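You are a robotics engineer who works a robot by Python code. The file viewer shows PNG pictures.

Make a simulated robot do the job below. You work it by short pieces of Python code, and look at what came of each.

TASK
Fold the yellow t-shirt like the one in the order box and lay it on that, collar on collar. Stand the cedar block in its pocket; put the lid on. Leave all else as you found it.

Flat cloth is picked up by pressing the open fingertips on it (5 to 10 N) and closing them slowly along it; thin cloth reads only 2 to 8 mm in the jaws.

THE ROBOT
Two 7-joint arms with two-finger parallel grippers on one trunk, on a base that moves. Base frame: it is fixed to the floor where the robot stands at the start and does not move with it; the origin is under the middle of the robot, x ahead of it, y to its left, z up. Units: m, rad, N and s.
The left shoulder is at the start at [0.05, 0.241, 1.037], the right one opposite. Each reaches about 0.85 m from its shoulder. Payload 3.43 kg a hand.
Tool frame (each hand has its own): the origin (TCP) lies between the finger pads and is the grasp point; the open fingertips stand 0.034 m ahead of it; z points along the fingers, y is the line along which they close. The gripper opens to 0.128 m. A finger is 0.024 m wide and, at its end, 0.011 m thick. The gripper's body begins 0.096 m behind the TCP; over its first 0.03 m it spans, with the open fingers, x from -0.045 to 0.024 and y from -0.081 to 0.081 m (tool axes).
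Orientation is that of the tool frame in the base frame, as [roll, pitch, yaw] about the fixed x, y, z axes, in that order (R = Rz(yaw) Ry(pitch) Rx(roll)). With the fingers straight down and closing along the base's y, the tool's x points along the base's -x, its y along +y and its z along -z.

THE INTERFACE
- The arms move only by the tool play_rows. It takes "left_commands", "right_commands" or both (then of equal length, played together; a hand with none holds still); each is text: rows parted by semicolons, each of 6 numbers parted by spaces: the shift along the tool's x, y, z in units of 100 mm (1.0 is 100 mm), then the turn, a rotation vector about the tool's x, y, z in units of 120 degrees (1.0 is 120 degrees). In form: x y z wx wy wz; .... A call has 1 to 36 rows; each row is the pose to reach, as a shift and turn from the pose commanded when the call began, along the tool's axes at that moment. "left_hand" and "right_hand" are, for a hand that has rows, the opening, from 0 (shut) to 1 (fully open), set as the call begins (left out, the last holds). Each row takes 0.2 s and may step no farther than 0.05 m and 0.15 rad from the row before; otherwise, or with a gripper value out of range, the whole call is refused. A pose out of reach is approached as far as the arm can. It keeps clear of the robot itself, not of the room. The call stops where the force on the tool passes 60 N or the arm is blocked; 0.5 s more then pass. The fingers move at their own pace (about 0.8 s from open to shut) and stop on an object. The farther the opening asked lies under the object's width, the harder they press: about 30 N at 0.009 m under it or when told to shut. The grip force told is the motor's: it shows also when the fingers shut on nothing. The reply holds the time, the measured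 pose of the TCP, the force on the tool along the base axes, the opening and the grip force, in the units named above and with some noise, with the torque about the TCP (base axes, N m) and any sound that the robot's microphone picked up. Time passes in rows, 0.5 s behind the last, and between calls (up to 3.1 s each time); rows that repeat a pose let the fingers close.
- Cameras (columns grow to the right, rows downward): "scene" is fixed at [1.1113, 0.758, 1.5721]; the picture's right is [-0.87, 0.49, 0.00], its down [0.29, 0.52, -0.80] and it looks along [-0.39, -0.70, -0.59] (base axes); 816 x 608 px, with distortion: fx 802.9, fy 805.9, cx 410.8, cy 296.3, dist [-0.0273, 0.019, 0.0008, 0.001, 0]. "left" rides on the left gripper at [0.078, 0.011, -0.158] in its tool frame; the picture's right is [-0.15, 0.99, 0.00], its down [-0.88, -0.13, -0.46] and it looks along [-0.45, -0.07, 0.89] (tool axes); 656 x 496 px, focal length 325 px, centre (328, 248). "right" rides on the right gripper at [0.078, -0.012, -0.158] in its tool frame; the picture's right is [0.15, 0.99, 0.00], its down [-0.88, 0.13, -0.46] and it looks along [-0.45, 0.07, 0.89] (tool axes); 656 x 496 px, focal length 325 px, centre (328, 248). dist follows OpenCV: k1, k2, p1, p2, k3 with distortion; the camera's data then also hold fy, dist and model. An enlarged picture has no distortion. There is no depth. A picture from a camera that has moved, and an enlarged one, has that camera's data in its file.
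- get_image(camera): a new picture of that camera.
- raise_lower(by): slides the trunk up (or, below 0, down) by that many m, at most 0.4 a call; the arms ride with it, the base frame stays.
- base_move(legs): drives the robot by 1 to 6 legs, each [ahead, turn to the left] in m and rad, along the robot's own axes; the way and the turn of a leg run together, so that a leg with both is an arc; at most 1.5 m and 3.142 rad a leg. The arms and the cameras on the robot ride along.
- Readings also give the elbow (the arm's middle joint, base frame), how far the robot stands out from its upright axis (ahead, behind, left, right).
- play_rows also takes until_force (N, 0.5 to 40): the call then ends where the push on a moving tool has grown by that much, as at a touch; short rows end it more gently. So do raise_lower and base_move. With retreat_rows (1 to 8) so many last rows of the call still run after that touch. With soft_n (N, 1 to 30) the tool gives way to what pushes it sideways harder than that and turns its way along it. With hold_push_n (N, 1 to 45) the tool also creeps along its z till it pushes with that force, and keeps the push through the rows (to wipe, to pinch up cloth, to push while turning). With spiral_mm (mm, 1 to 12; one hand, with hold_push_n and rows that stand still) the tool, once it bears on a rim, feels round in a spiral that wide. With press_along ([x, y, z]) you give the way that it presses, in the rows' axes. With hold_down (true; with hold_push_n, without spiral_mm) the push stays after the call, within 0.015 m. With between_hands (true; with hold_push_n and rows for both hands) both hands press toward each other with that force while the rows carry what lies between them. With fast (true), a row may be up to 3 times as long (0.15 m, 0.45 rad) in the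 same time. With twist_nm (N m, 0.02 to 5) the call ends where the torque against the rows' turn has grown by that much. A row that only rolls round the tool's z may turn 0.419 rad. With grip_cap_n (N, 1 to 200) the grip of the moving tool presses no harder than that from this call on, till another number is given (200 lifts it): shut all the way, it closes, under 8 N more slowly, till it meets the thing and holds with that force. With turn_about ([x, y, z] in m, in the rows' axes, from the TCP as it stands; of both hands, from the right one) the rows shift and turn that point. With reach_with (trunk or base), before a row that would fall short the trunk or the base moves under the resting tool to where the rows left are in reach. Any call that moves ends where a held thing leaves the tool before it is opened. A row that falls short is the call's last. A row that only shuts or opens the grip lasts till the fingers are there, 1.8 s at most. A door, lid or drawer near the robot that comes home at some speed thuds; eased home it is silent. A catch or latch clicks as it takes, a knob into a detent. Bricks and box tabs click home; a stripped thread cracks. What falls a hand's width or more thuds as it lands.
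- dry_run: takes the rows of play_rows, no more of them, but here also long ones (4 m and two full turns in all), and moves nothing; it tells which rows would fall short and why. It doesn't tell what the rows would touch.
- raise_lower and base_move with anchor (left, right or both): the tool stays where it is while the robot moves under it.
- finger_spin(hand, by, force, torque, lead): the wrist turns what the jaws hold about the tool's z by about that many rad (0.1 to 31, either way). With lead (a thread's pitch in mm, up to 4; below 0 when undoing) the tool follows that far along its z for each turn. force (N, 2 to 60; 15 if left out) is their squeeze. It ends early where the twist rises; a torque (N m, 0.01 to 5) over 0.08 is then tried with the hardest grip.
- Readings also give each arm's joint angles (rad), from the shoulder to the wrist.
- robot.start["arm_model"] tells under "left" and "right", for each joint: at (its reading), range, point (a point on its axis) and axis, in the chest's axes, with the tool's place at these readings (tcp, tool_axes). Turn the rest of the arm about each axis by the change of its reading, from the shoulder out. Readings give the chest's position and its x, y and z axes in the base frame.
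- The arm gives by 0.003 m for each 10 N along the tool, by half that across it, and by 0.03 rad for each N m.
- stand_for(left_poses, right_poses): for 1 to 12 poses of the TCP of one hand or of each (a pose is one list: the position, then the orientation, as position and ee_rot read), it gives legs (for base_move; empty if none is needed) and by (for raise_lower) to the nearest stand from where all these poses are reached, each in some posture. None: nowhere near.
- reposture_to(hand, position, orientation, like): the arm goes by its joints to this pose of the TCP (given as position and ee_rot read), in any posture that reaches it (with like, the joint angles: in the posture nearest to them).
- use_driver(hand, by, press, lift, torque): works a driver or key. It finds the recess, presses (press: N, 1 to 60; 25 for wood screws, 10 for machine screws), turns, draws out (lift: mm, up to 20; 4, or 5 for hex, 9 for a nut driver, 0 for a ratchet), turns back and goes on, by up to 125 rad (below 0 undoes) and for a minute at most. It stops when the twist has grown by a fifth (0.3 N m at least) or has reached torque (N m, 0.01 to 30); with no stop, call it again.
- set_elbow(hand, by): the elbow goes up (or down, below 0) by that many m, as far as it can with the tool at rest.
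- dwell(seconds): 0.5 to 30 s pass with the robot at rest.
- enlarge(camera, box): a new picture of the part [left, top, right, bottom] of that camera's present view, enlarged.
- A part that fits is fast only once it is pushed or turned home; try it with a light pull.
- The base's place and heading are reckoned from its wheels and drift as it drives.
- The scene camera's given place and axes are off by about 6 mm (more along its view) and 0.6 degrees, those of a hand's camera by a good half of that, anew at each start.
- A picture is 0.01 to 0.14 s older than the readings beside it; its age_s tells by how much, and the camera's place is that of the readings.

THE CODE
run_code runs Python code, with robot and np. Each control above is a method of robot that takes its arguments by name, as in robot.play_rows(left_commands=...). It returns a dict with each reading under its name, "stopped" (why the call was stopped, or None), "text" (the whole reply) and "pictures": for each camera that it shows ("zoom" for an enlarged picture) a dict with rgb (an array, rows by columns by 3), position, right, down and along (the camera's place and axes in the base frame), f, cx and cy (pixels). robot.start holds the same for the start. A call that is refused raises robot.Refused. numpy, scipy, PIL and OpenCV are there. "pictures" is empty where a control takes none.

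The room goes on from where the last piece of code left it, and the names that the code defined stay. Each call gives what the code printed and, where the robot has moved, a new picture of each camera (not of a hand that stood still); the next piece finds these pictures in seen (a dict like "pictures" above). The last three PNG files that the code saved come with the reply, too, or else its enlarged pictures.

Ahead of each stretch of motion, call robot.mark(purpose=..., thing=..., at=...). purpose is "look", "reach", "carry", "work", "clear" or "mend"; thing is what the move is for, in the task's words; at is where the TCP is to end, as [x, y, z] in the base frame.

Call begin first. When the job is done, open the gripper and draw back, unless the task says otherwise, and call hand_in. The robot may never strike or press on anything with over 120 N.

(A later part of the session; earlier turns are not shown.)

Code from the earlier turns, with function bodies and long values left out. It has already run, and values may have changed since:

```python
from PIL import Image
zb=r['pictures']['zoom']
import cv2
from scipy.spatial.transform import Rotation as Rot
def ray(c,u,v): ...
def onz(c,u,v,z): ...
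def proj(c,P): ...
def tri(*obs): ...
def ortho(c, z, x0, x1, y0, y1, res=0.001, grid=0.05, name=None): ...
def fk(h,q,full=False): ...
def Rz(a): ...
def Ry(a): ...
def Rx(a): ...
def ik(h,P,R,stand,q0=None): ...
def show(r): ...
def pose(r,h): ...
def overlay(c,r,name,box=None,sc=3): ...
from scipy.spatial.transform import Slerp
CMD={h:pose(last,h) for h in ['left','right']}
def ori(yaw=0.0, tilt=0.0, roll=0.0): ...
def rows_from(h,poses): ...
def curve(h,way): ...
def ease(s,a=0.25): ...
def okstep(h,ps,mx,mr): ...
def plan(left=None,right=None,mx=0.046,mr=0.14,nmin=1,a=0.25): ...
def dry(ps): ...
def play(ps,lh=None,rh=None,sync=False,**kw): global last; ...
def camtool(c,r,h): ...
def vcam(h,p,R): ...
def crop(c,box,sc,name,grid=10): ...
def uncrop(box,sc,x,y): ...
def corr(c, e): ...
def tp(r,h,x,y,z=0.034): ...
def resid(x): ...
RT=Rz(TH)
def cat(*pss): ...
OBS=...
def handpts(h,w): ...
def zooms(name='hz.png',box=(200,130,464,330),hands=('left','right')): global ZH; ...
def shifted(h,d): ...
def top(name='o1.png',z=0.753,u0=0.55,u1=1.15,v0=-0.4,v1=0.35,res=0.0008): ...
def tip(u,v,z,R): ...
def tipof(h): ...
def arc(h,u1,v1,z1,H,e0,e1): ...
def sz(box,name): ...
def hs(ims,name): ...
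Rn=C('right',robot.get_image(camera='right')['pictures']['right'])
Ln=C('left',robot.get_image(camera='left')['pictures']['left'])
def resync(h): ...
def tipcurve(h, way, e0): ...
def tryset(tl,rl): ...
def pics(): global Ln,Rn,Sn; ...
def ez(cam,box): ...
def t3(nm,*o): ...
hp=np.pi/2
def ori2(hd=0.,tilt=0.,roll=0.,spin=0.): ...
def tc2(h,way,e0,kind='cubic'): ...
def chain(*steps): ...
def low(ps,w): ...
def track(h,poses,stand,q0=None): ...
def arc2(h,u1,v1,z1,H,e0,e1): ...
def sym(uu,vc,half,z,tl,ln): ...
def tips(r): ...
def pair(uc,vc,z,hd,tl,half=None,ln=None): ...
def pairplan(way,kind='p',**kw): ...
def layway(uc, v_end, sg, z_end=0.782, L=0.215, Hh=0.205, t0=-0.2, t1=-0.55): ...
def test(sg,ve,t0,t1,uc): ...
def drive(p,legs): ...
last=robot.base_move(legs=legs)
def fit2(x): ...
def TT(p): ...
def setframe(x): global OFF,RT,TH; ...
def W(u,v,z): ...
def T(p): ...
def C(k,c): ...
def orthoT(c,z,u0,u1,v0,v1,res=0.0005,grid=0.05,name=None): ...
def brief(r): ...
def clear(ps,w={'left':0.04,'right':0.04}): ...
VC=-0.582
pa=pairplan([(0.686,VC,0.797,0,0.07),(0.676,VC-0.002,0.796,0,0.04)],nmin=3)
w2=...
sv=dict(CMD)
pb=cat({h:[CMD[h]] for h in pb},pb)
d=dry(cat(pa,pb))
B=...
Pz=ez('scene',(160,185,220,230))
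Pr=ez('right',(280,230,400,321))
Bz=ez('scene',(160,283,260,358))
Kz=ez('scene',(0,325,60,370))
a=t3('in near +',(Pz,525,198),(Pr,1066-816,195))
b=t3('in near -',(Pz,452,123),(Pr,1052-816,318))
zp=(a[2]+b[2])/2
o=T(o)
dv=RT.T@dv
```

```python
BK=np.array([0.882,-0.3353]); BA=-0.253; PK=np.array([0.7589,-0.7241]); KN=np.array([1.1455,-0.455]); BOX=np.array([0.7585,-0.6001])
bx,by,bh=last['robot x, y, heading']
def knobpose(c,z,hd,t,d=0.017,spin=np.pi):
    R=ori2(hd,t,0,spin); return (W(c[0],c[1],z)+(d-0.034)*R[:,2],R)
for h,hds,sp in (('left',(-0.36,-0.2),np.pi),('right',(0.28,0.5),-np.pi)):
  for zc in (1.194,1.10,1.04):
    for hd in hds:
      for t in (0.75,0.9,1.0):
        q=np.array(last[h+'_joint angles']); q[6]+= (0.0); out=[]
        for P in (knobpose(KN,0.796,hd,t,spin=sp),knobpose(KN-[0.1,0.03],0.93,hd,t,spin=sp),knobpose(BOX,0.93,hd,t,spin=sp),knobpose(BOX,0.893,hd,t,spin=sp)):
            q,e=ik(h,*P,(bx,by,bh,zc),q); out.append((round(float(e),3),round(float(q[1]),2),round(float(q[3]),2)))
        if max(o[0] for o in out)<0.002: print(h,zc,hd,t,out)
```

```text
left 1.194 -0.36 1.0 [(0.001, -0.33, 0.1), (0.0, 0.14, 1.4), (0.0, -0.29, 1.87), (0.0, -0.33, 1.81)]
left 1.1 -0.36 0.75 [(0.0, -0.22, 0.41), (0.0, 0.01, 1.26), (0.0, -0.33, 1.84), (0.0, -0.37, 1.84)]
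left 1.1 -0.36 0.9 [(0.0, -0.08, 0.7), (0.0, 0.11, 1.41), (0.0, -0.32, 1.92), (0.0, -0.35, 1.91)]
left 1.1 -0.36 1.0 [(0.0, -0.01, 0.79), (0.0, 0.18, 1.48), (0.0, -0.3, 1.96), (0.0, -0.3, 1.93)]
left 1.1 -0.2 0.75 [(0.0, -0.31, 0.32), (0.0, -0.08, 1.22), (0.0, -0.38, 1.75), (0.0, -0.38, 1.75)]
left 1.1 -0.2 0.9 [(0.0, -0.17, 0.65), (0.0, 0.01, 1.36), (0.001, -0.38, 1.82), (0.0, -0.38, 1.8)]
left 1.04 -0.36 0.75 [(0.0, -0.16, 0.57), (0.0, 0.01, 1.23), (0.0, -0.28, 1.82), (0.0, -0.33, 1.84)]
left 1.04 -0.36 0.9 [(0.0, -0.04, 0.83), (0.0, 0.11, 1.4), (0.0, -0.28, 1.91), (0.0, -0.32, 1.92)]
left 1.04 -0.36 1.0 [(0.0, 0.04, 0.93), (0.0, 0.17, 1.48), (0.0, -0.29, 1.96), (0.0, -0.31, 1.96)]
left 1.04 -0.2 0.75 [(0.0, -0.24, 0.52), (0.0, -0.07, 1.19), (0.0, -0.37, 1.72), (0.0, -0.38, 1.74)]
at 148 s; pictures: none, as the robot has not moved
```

```python
def P6(P): return list(map(float,P[0]))+list(map(float,Rot.from_matrix(P[1]).as_euler('xyz')))
for h,hd,t,sp in [('left',-0.36,0.9,np.pi),('left',-0.5,0.85,np.pi),('left',-0.45,0.6,np.pi),('left',-0.4,0.35,np.pi),('right',0.28,0.85,np.pi),('right',0.5,0.85,np.pi),('right',0.1,0.85,np.pi),('right',0.28,0.6,np.pi),('right',-0.3,0.9,np.pi)]:
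    L_=[P6(knobpose(KN,0.796,hd,t,spin=sp)),P6(knobpose(BOX,0.93,hd,t,spin=sp)),P6(knobpose(BOX,0.89,hd,t,spin=sp))]
    print(h,hd,t,robot.stand_for(**{h+'_poses':L_})['text'].replace('\n',' '))
def blockpose(c,z,ang,off=0.006):
    R=ori2(ang,0,0,-hp); return (W(c[0],c[1],z)+off*R[:,0],R)
print(robot.stand_for(right_poses=[P6(blockpose(BK,0.8345,BA)),P6(blockpose(PK,0.97,0)),P6(blockpose(PK,0.84,0))])['text'])
```

```text
left -0.36 0.9 legs: [[0.0, 0.785], [-0.1061, 0.0], [0.0, -1.309]] by: -0.2
left -0.5 0.85 legs: [[0.0, 0.785], [-0.1061, 0.0], [0.0, -1.309]] by: -0.2
left -0.45 0.6 legs: [[-0.075, 0.0], [0.0, -1.047]] by: -0.2
left -0.4 0.35 legs: [[0.0, -1.012], [0.7075, 0.0], [0.0, 1.012]] by: -0.1
right 0.28 0.85 legs: [[0.0, -0.785], [-0.1061, 0.0], [0.0, 1.309]] by: -0.3
right 0.5 0.85 legs: [[0.0, -1.571], [-0.075, 0.0], [0.0, 1.571]] by: -0.3
right 0.1 0.85 legs: [[0.0, -1.571], [-0.15, 0.0], [0.0, 1.571]] by: -0.3
right 0.28 0.6 legs: [[0.0, -0.785], [-0.1061, 0.0], [0.0, 1.833]] by: -0.1
right -0.3 0.9 legs: [[0.0, -1.571], [-0.225, 0.0], [0.0, 1.571]] by: -0.3
legs: [[0.0, -1.571], [-0.15, 0.0], [0.0, 1.571]]
by: 0.0
at 148 s; pictures: scene
```

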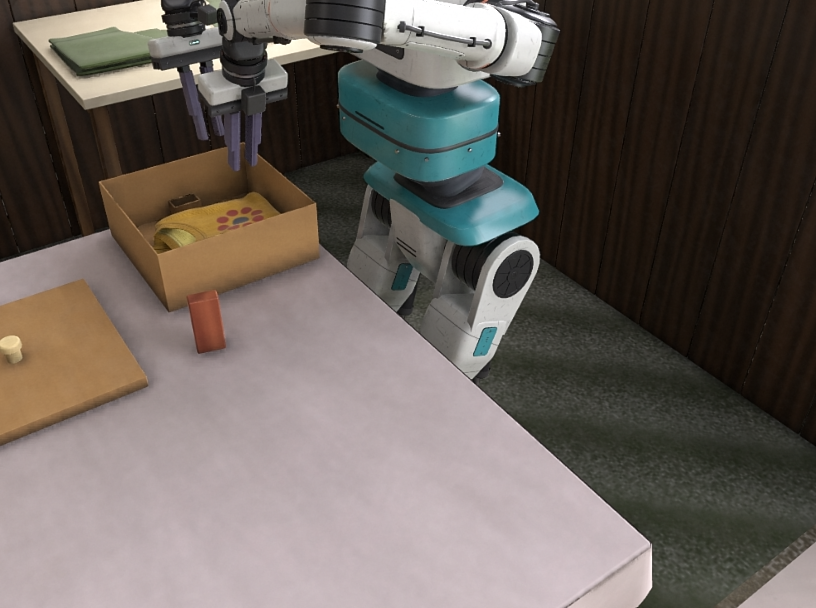

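```python
del OBS['block']
Lw=knobpose((0.80,-0.10),0.93,-0.3,0.4)
pl=[(W(0.73,-0.36,1.0),ori2(0,0.1,-0.15,hp*1.25)),Lw]
pr=[(W(0.80,-0.48,0.985),ori2(-0.1,0,0.12,-hp)),blockpose(BK,0.935,BA),blockpose(BK,0.895,BA)]
pa,pb,pc=chain(lambda:plan(left=pl,right=pr),lambda:plan(right=[blockpose(BK,0.8345,BA)],left=[Lw],nmin=3),
   lambda:plan(left=[Lw],right=[blockpose(BK,0.95,BA),blockpose((0.82,-0.55),0.985,BA/2),blockpose(PK,0.96,0),blockpose(PK,0.84,0)],mx=0.09))
print([len(p['left']) for p in (pa,pb,pc)]); dry(cat(pa,pb,pc)); clear(pa,{'left':0.07,'right':0.07})
```

```text
[15, 3, 13]
every row is in reach
left {}
right {}
at 148 s; pictures: scene
```

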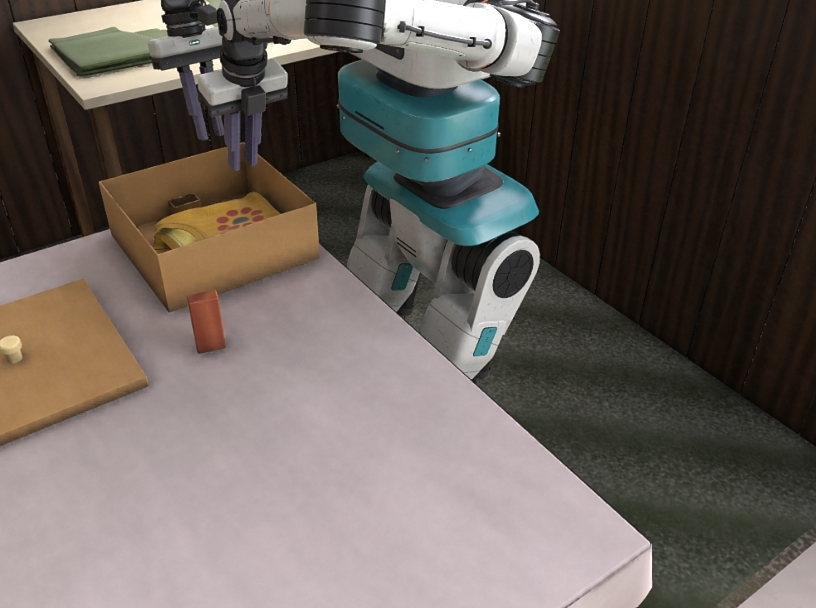

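```python
from scipy.spatial.distance import cdist
def gap(ps):
    q=np.vstack([handpts('left',0.06),[[0.045*np.cos(a),0.045*np.sin(a),z] for a in np.linspace(0,6.28,12) for z in (-0.16,-0.2,-0.24,-0.28)]])
    return [round(float(cdist(a[0]+q@a[1].T,b[0]+q@b[1].T).min()),3) for a,b in zip(ps['left'],ps['right'])]
print(gap({h:[CMD[h]] for h in CMD}),gap(pa))
if min(gap(pa))>=gap({h:[CMD[h]] for h in CMD})[0]-0.003:
    robot.mark(purpose='reach',thing='cedar block',at=blockpose(BK,0.8345,BA)[0].tolist())
    r=play(pa,lh=0.06/0.128,rh=0.068/0.128,grip_cap_n=200)
    Rz_=ez('right',(200,110,464,310)); im=Rz_['rgb'].copy()
    def boxpts(c,ang,a,b,z): return [W(*(np.array(c)+Rz(ang)[:2,:2]@[i*a/2,j*b/2]),z) for i,j in ((-1,-1),(1,-1),(1,1),(-1,1))]
    cv2.polylines(im,[proj(Rz_,boxpts(BK,BA,0.044,0.022,0.8485)).round().astype(np.int32)],True,(0,255,0),1)
    Image.fromarray(im).save('a.png')
```

```text
[0.02] [0.02, 0.019, 0.02, 0.024, 0.025, 0.028, 0.036, 0.043, 0.049, 0.059, 0.072, 0.081, 0.091, 0.102, 0.106]
t 150.9 stopped None
   left uvz [ 0.794  -0.0976  0.9453] F [0.6, 3.4, 3.8] w 0.0599 g 0.0 err mm [ 0.3  0.4 -0.4]
   right uvz [ 0.8845 -0.3294  0.8944] F [-1.8, 0.4, 3.4] w 0.0678 g 0.0 err mm [ 1.   0.  -0.6]
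at 151 s; pictures: scene, right, left, a.png
```

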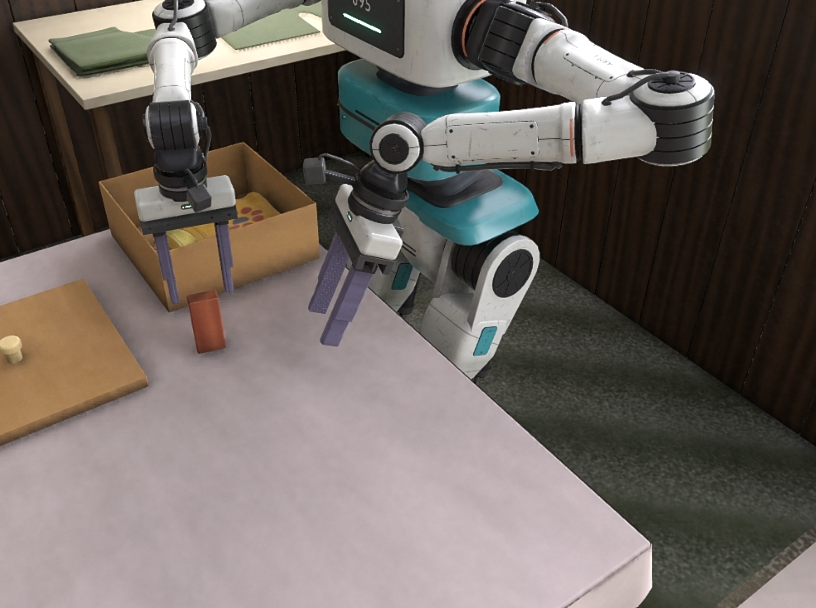

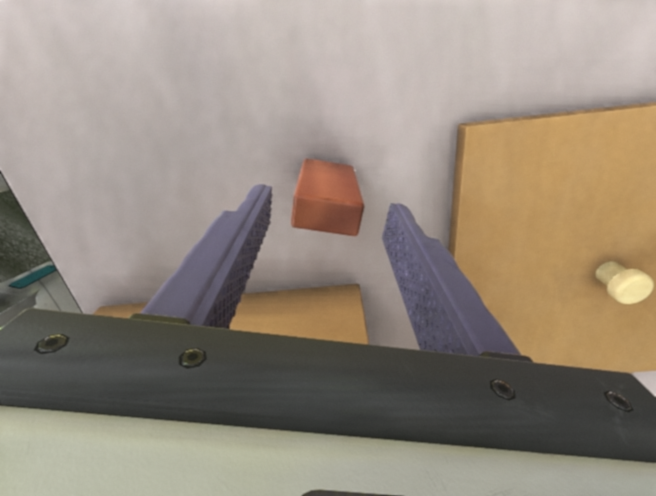

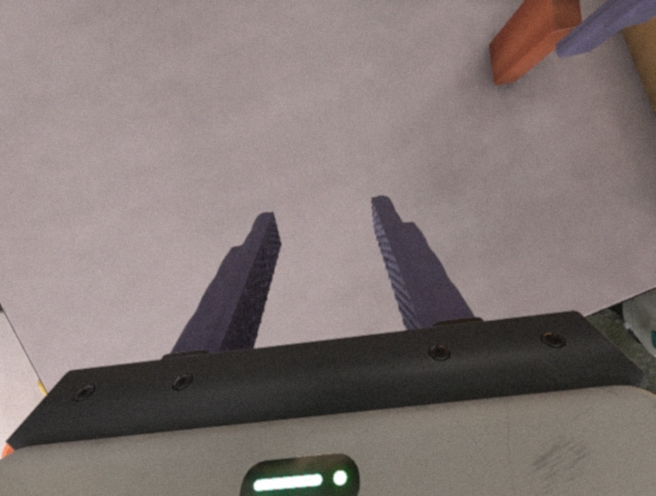

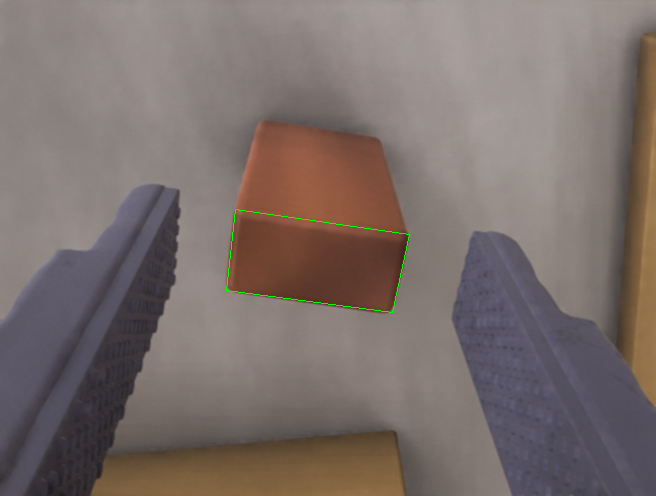

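```python
CMD['right']=(np.array(last['right_position']),CMD['right'][1]) if False else CMD['right']
ps=plan(right=[blockpose(BK-[0.0007,0],0.8345,BA)],nmin=4); r=play(ps)
r=play({'right':[CMD['right']]*2},rh=0,grip_cap_n=25)
rg=r; Zg=ez('right',(200,110,464,310)); Image.fromarray(Zg['rgb']).save('a.png')
if 0.038<r['right_grip_width']<0.048:
    ps=plan(right=[blockpose(BK,0.93,BA),blockpose(BK+[-0.02,-0.07],0.98,BA*0.8),blockpose((0.79,-0.61),0.98,BA*0.2),blockpose(PK+[0,0.018],0.945,0),blockpose(PK+[0,0.003],0.905,0),blockpose(PK,0.884,0)],a=0.2,mx=0.042)
    blk=np.array([[x-0.006,y,z] for x in (-.011,.011) for y in (-.022,0,.022) for z in np.linspace(-0.014,0.084,15)])
    mins={}
    for p,R in ps['right']:
        X=(p+blk@R.T-OFF)@RT
        for n,b in OBS.items():
            b=np.array(b); mins[n]=min(mins.get(n,9),float(np.linalg.norm(np.maximum(0,np.maximum(b[:,0]-X,X-b[:,1])),axis=1).min()))
    print(mins,len(ps['right'])); clear(ps,{'right':0.044}); d=dry(ps)
```

```text
t 152.2 stopped None
   left uvz [ 0.794  -0.0981  0.9455] F [0.6, 3.4, 3.8] w 0.0599 g 0.1 err mm [ 0.3 -0.  -0.2]
   right uvz [ 0.8832 -0.3294  0.8344] F [-1.4, -1.2, 2.3] w 0.0678 g 0.0 err mm [ 0.4  0.1 -0.1]
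t 153.9 stopped None
   left uvz [ 0.794  -0.0981  0.9454] F [0.7, 3.3, 4.0] w 0.0599 g 0.0 err mm [ 0.3 -0.  -0.3]
   right uvz [ 0.8833 -0.3295  0.8344] F [-0.9, -1.7, 2.0] w 0.0445 g 22.1 err mm [ 0.5 -0.  -0.1]
{'lid': 0.08934093294232837, 'wallN': 0.11862242903153009, 'wallF': 0.04203836847404458, 'wallL': 0.03149999999999997, 'wallR': 0.0043999999999999595} 20
right {'wallR': 0.009}
every row is in reach
at 154 s; pictures: scene, right, a.png
```

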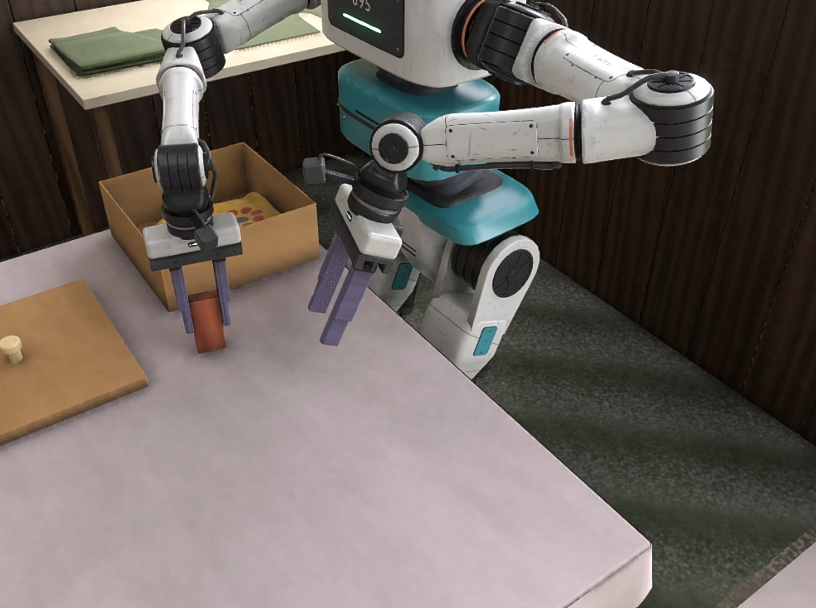

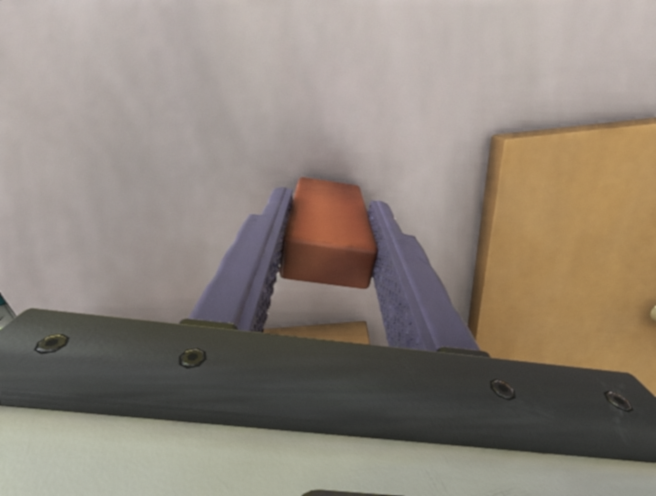

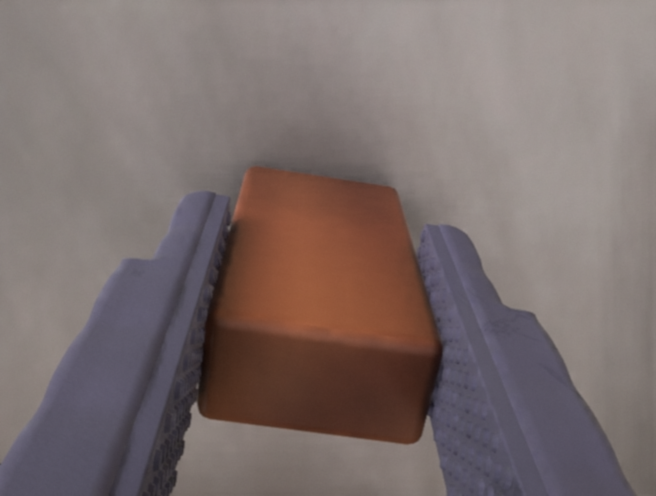

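```python
robot.mark(purpose='carry',thing='cedar block',at=blockpose(PK,0.84,0)[0].tolist())
r=play(ps)
Zp=ez('right',(260,130,410,243)); im=Zp['rgb'].copy()
cv2.polylines(im,[proj(Zp,boxpts(PK,0,0.0483,0.0265,0.789)).round().astype(np.int32)],True,(0,255,0),1)
p,R=pose(r,'right')
cv2.polylines(im,[proj(Zp,[p+R@np.array([x-0.006,y,0.084]) for x,y in ((-.011,-.022),(.011,-.022),(.011,.022),(-.011,.022))]).round().astype(np.int32)],True,(0,0,255),1)
Sp=ez('scene',(150,150,230,230))
hs([im,cv2.resize(Sp['rgb'],(668,496))],'a.png')
print(T(p),Rot.from_matrix(R@CMD['right'][1].T).as_rotvec())
```

```text
t 158.4 stopped None
   left uvz [ 0.794  -0.0981  0.9455] F [1.1, 3.8, 3.5] w 0.0599 g 0.2 err mm [ 0.3 -0.  -0.2]
   right uvz [ 0.7591 -0.7185  0.8835] F [0.1, -0.5, 1.0] w 0.0445 g 22.3 err mm [ 0.2 -0.4 -0.5]
[ 0.7591 -0.7185  0.8835] [-0.0019 -0.0007  0.0005]
at 158 s; pictures: scene, right, a.png
```

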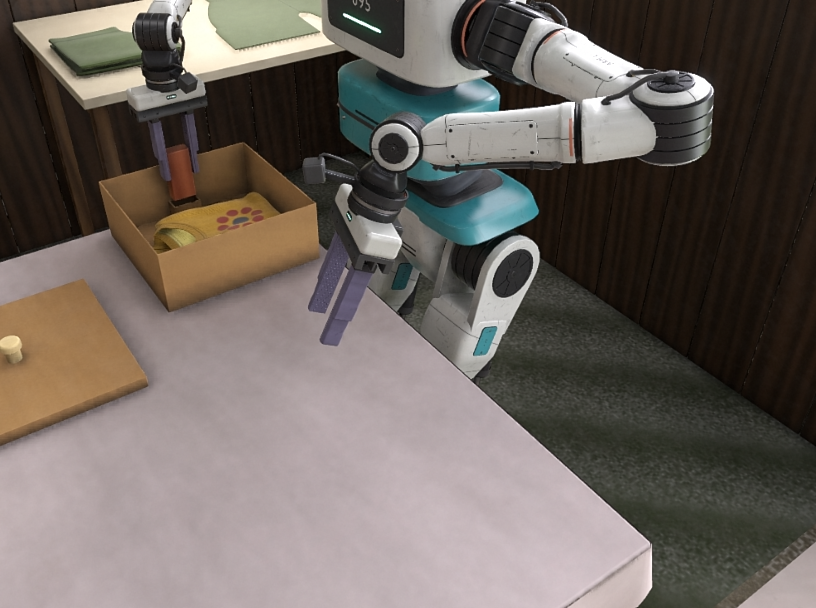

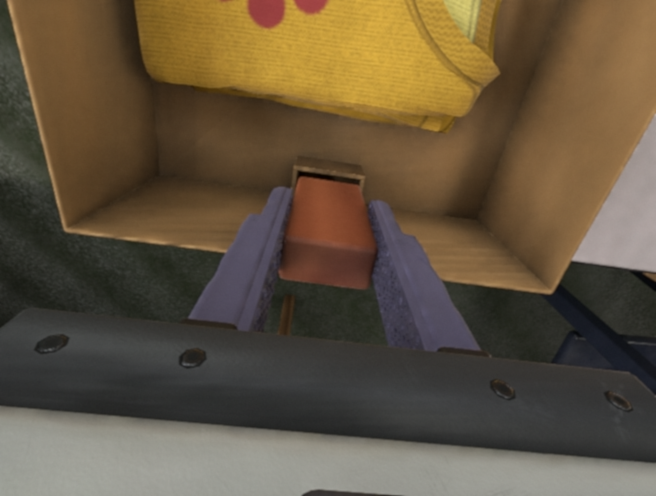

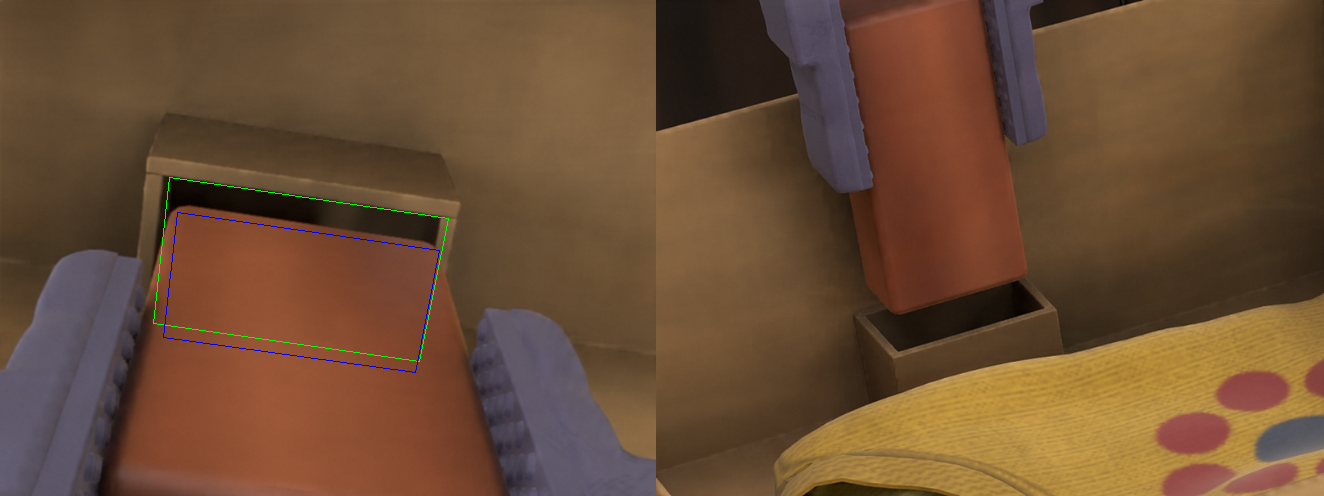

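```python
PK2=PK+[-0.0006,-0.0002]
ps={'right':[blockpose(PK2,z,0) for z in (0.878,0.872,0.864,0.855,0.847,0.842,0.839,0.8365,0.834)]}
r=play(ps,until_force=6); print(r['text'][:200])
Zp=ez('right',(230,130,440,289)); Sp=ez('scene',(150,150,230,230))
hs([Zp['rgb'],cv2.resize(Sp['rgb'],(668,496))],'a.png')
```

```text
t 161.2 stopped stopped in row 9 (right hand): the force on the tool changed by as much as was asked; the commanded pose now lies on the row's line, as far along as the tool got
   left uvz [ 0.7938 -0.0981  0.9454] F [1.5, 3.8, 3.4] w 0.0599 g 0.0 err mm [ 0.1 -0.  -0.3]
   right uvz [ 0.7588 -0.7178  0.8384] F [-1.0, -0.3, 3.2] w 0.0445 g 21.9 err mm [0.5 0.5 4.4]
time_s: 161.2
left_position: [0.7832, -0.0051, 0.9454]
left_ee_rot: [-3.142, -0.401, -0.176]
left_contact_force: [1.5, 3.8, 3.4]
left_wrist_torque: [-0.86, 0.42, -0.53]
left_grip_width: 0.0599
left_gr
at 161 s; pictures: scene, right, a.png
```

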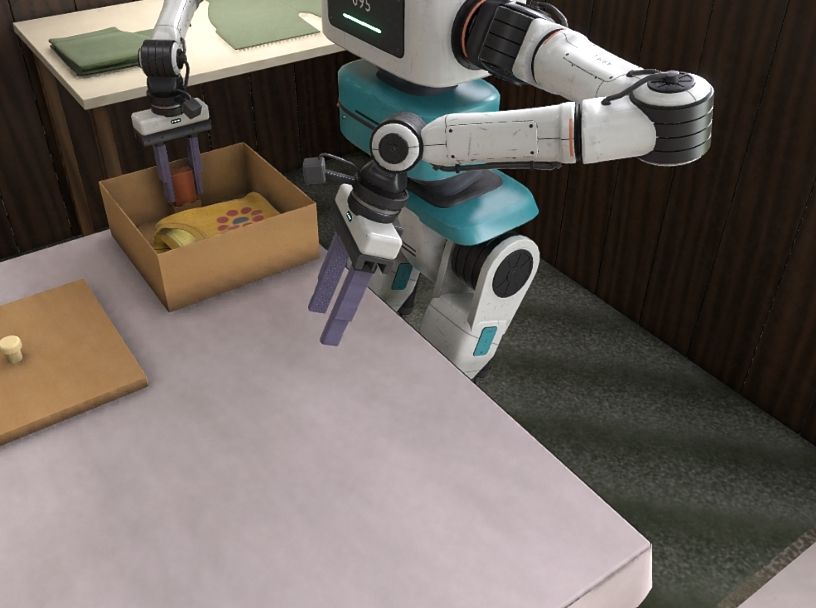

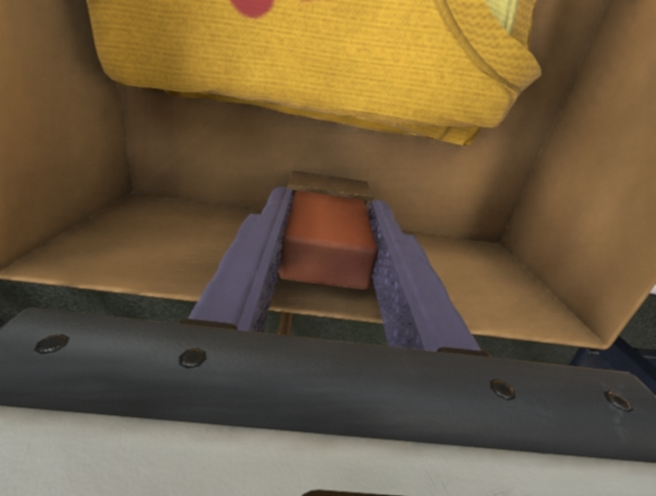

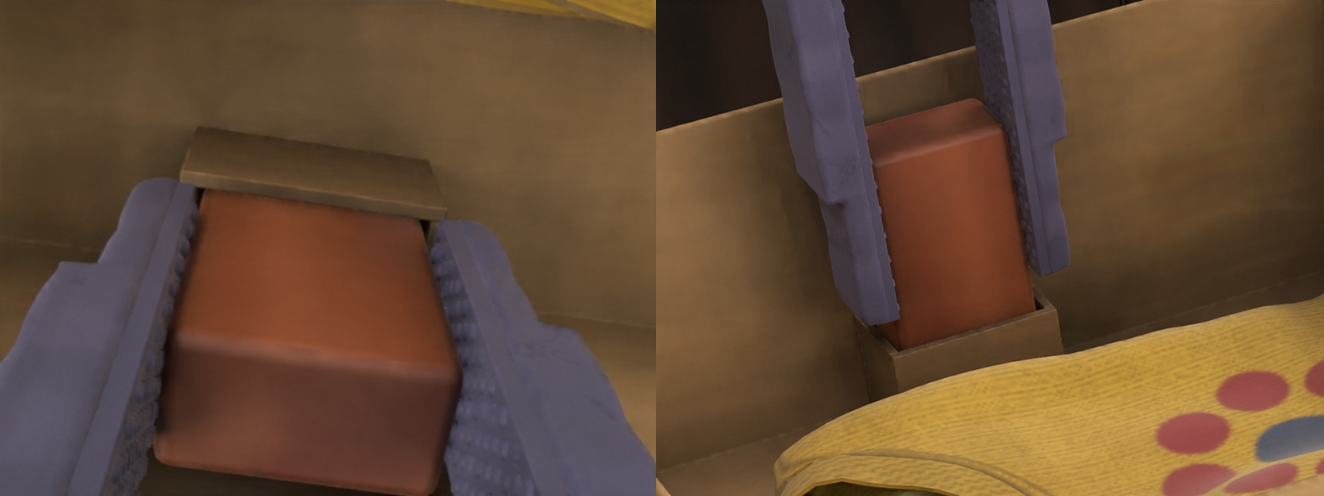

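```python
p2=plan(right=[blockpose(PK2+[0,0.002],0.92,0),(W(0.74,-0.74,0.985),ori2(0,0,0.05,-hp)),(W(0.68,-0.86,1.0),ori2(0,0,0.25,-hp*1.2))],mx=0.044)
ps=cat({'right':[CMD['right']]},p2); clear(ps,{'right':0.065}); d=dry(ps)
if 'every row' in d['text']:
    robot.mark(purpose='clear',thing='cedar block',at=ps['right'][-1][0].tolist())
    r=play(ps,rh=0.065/0.128,grip_cap_n=200)
def emu(P,dz=0,dt=0,da=0):
    bx,by,bh=last['robot x, y, heading']; b=np.array([bx,by,0]); b2=b+da*np.array([np.cos(bh),np.sin(bh),0])
    return (Rz(-dt)@(P[0]-b2)+b-[0,0,dz],Rz(-dt)@P[1])
def lidtest(hd,t,dz,dt=0,da=0):
    key=[CMD['left']]+[emu(P,dz,dt,da) for P in (knobpose(KN-[0.08,-0.05],0.86,hd,t),knobpose(KN,0.796,hd,t),knobpose(KN-[0.02,0],0.92,hd,t),knobpose(BOX+[0.1,0.03],0.94,hd,t),knobpose(BOX,0.93,hd,t),knobpose(BOX,0.885,hd,t))]
    seq=[]
    for a,b in zip(key,key[1:]):
        sl=Slerp([0,1],Rot.from_matrix([a[1],b[1]]))
        seq+=[(a[0]+(b[0]-a[0])*f,sl(f).as_matrix()) for f in (0.25,0.5,0.75,1)]
    r=robot.dry_run(left_commands=rows_from('left',seq)); print(hd,t,dz,dt,da,r['text'][:150])
for a in [(-0.36,0.95,-0.09),(-0.55,0.95,-0.12),(-0.55,0.9,-0.16),(-0.45,0.8,-0.05,-0.2),(-0.45,0.7,-0.05,-0.3),(-0.45,0.8,0,-0.3)]: lidtest(*a)
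```

```text
right {'wallR': 0.01}
every row is in reach
t 164.3 stopped None
   left uvz [ 0.7939 -0.0981  0.9455] F [1.4, 3.5, 3.7] w 0.0599 g 0.1 err mm [ 0.2 -0.  -0.2]
   right uvz [ 0.679  -0.8611  0.9997] F [0.0, -0.8, 2.7] w 0.0654 g 0.0 err mm [-1.  -1.1 -0.3]
-0.36 0.95 -0.09 0 0 left hand would fall short: row 20, 21, 22, 23, 24 (row 20: the arm would meet the robot's body; short by 0.013 m and 0.0 rad; the last pose is in rea
-0.55 0.95 -0.12 0 0 every row is in reach
-0.55 0.9 -0.16 0 0 every row is in reach
-0.45 0.8 -0.05 -0.2 0 every row is in reach
-0.45 0.7 -0.05 -0.3 0 every row is in reach
-0.45 0.8 0 -0.3 0 every row is in reach
at 164 s; pictures: scene, right
```

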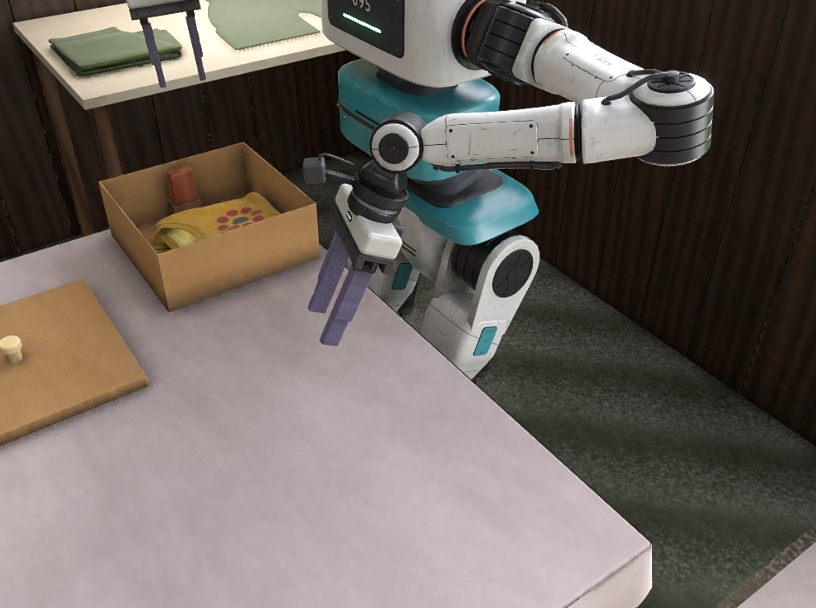

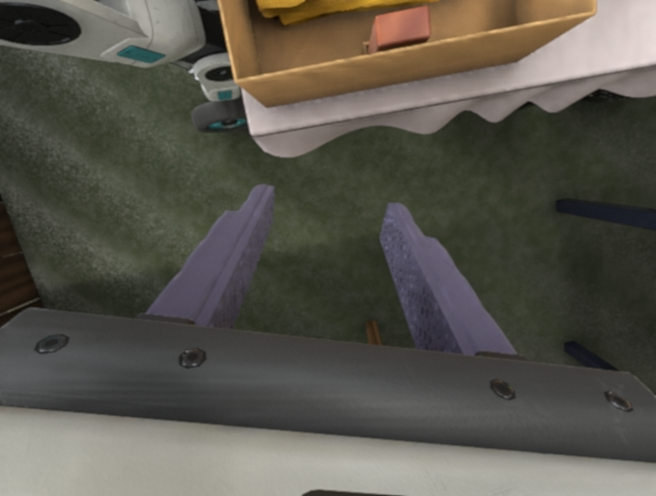

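```python
print([T(onz(c,u,v,0.8645))[:2] for c,u,v in [(Rn,191.5,306.5),(Rn,500,342),(Rn,589,5.5),(Ln,147.5,290),(Ln,453.5,252)]])
print([T(onz(C('scene',zb),u,v,0.8645))[:2] for u,v in [(767,247),(32,175),(233,421),(521,42)]])
for a in [(-0.5,0.9,-0.10),(-0.5,0.88,-0.12),(-0.5,0.92,-0.12),(-0.52,0.85,-0.14)]: lidtest(*a)
```

```text
[array([ 0.614 , -0.7433]), array([ 0.9053, -0.743 ]), array([ 0.901 , -0.4561]), array([ 0.9034, -0.4573]), array([ 0.6148, -0.4561])]
[array([ 0.6144, -0.4572]), array([ 0.9033, -0.744 ]), array([ 0.9027, -0.4559]), array([ 0.6144, -0.746 ])]
-0.5 0.9 -0.1 0 0 every row is in reach
-0.5 0.88 -0.12 0 0 every row is in reach
-0.5 0.92 -0.12 0 0 every row is in reach
-0.52 0.85 -0.14 0 0 every row is in reach
at 164 s; pictures: scene
```

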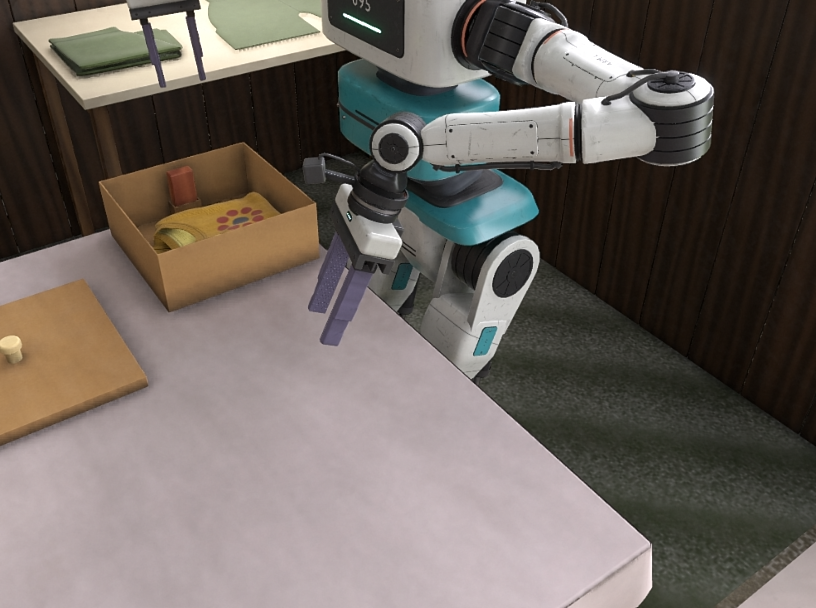

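```python
HD,TK=-0.5,0.88
robot.mark(purpose='reach',thing='lid',at=knobpose(KN,0.796,HD,TK)[0].tolist())
last=robot.raise_lower(by=-0.12); 
for h in CMD: resync(h)
brief(last); print(last['chest position'],last['robot x, y, heading'])
G=knobpose(KN,0.7965,HD,TK); pre=(G[0]-0.05*G[1][:,2],G[1])
ps=plan(left=[knobpose((0.96,-0.29),0.85,-0.42,0.7),pre]); low(ps,0.06); clear(ps,{'left':0.06}); d=dry(cat(ps,{'left':[G]}))
if 'every row' in d['text']:
    r=play(ps)
    Zk=ez('left',(200,110,464,310)); im=Zk['rgb'].copy()
    for z in (0.802,0.790):
        cv2.polylines(im,[proj(Zk,[W(KN[0]+0.017*np.cos(a),KN[1]+0.017*np.sin(a),z) for a in np.linspace(0,2*np.pi,30)]).round().astype(np.int32)],True,(0,255,0),1)
    Image.fromarray(im).save('a.png')
```

```text
t 166.4 stopped None
   left uvz [ 0.7942 -0.0982  0.8258] F [1.5, 3.8, 1.4] w 0.0599 g 0.0 err mm [0. 0. 0.]
   right uvz [ 0.6795 -0.8606  0.8801] F [-1.4, -1.8, 2.2] w 0.0654 g 0.0 err mm [0. 0. 0.]
[0.424, -0.3709, 1.0774] [0.4231, -0.3721, 0.159]
left [0.792, 0.797, 0.805, 0.814, 0.821, 0.826, 0.829, 0.829, 0.828, 0.824, 0.819, 0.813, 0.81, 0.808]
left {'lid': 0.038, 'wallF': 0.051, 'wallL': 0.051}
every row is in reach
t 169.6 stopped None
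   left uvz [ 1.0993 -0.4305  0.8392] F [3.9, 3.3, 3.6] w 0.0599 g 0.0 err mm [-0.9 -0.3  0. ]
   right uvz [ 0.6795 -0.8606  0.8796] F [-0.5, 0.2, 1.0] w 0.0654 g 0.0 err mm [ 0.   0.  -0.5]
at 170 s; pictures: scene, right, left, a.png
```

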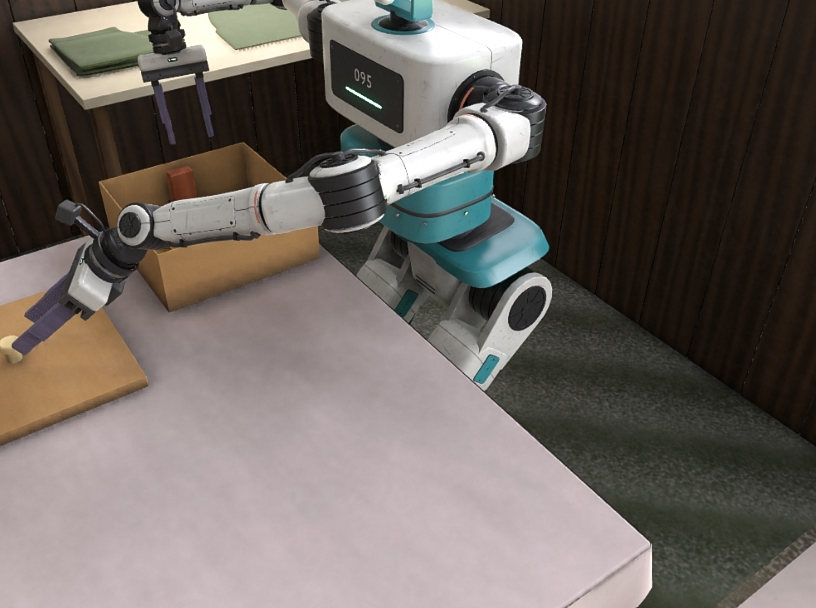

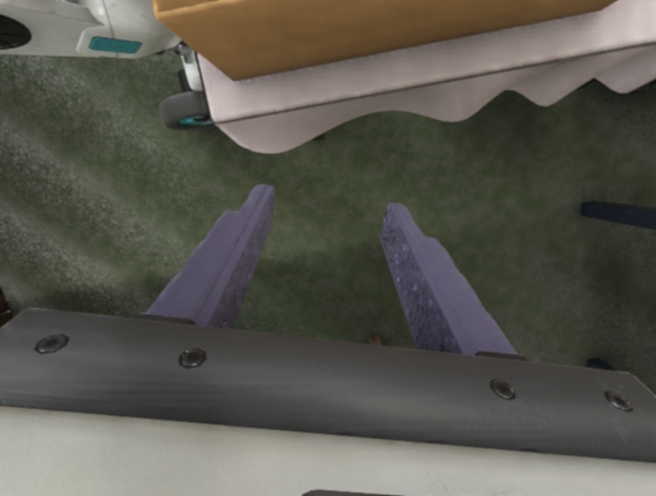

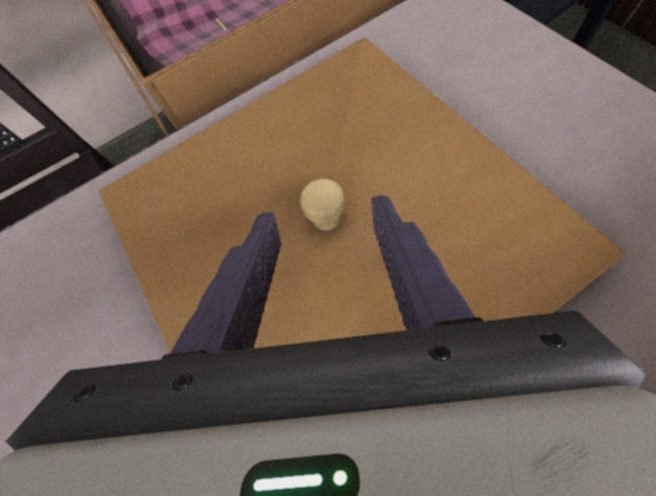

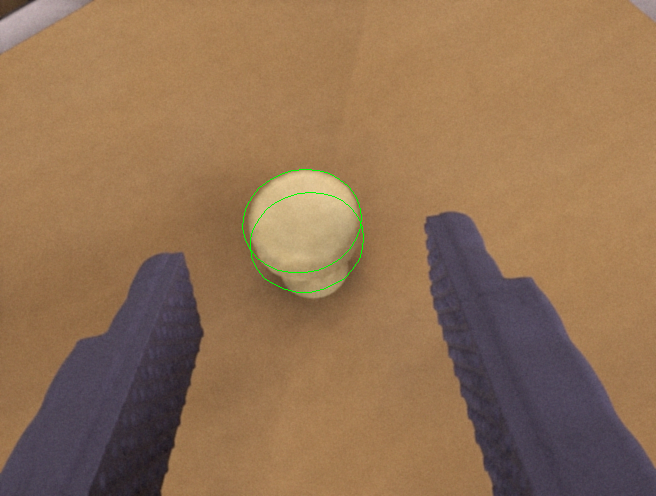

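```python
Lpre=C('left',robot.get_image(camera='left')['pictures']['left'])
print([T(onz(Lpre,u,v,0.7697))[:2] for u,v in [(99.5,190.5),(364.5,37.5),(624,255)]])
r=play(plan(left=[G],nmin=4))
r=play({'left':[CMD['left']]*2},lh=0)
rG=r
Lg=C('left',robot.get_image(camera='left')['pictures']['left'])
Zk=ez('left',(200,130,464,330)); Image.fromarray(Zk['rgb']).save('a.png')
```

```text
[array([ 1.2963, -0.3069]), array([ 1.2969, -0.6052]), array([ 0.9979, -0.6033])]
t 170.7 stopped None
   left uvz [ 1.1337 -0.4493  0.807 ] F [1.8, 3.3, 2.8] w 0.0599 g 0.0 err mm [-0.3 -0.6 -0.3]
   right uvz [ 0.6796 -0.8605  0.8797] F [-0.8, -0.6, 2.3] w 0.0654 g 0.1 err mm [ 0.   0.1 -0.4]
t 171.9 stopped None
   left uvz [ 1.1341 -0.4486  0.8077] F [1.5, 3.4, 2.6] w 0.0308 g 29.8 err mm [0.1 0.1 0.4]
   right uvz [ 0.6794 -0.8606  0.8797] F [-0.4, 0.5, 1.1] w 0.0654 g 0.0 err mm [-0.1  0.  -0.4]
at 172 s; pictures: scene, left, a.png
```

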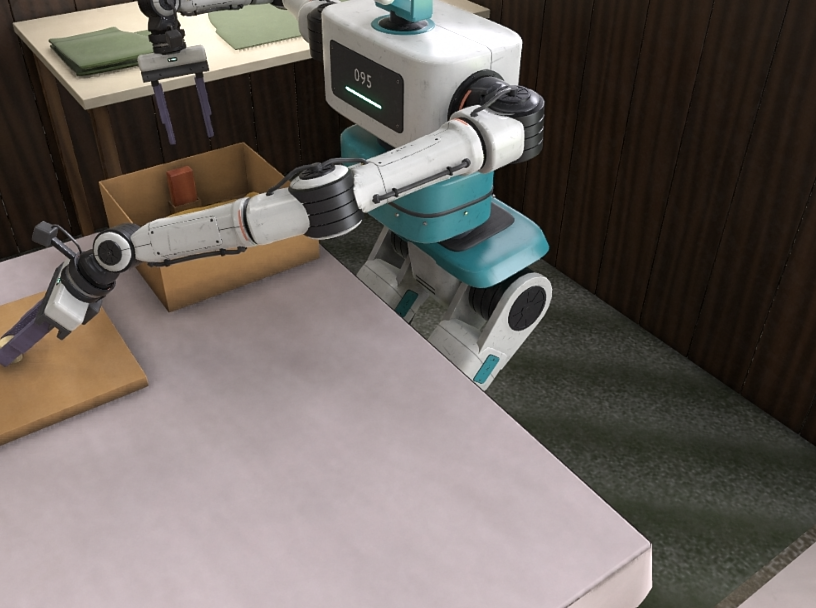

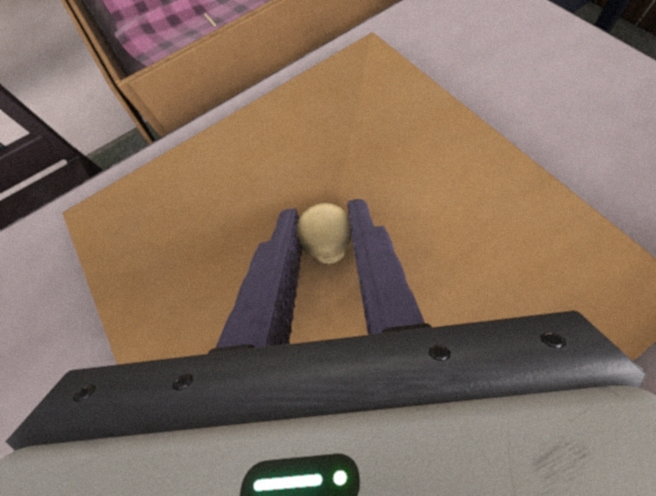

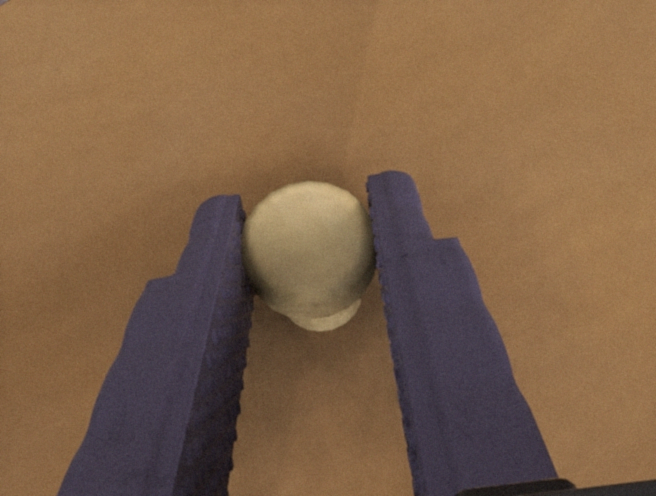

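```python
BOX=np.array([0.7586,-0.6000])
K=lambda c,z:knobpose(c,z,HD,TK)
ps=plan(left=[K(KN+[-0.008,-0.002],0.87),K(KN+[-0.05,-0.018],0.935),K(BOX+[0.16,0.055],0.95),K(BOX+[0.02,0.006],0.944),K(BOX,0.9235)],mx=0.034,a=0.25)
print(len(ps['left']))
for p,R in ps['left']:
    k=T(p+0.017*R[:,2]); 
    if k[0]-0.15<0.93: print(round(k[0]-0.15,3),round(k[2]-0.046,3),end=' | ')
d=dry(ps)
if 'every row' in d['text']:
    robot.mark(purpose='carry',thing='lid',at=K(BOX,0.892)[0].tolist())
    r=play(ps)
    pics(); Sl=ez('scene',(80,100,340,300)); Image.fromarray(Sl['rgb']).save('a.png')
    Rl=ez('right',(100,0,656,200)); Image.fromarray(Rl['rgb']).save('b.png')
```

```text
24
0.907 0.896 | 0.88 0.899 | 0.852 0.901 | 0.822 0.903 | 0.793 0.904 | 0.765 0.904 | 0.737 0.904 | 0.708 0.903 | 0.679 0.902 | 0.655 0.901 | 0.636 0.899 | 0.623 0.895 | 0.615 0.886 | 0.61 0.88 | 0.609 0.878 | every row is in reach
t 177.1 stopped None
   left uvz [ 0.747  -0.5936  0.9342] F [0.1, 3.6, 2.0] w 0.0308 g 29.7 err mm [-0.1  0.1 -0.1]
   right uvz [ 0.6795 -0.8606  0.8796] F [-1.2, 0.0, 1.3] w 0.0654 g 0.0 err mm [ 0.   0.  -0.5]
at 177 s; pictures: scene, left, a.png, b.png
```

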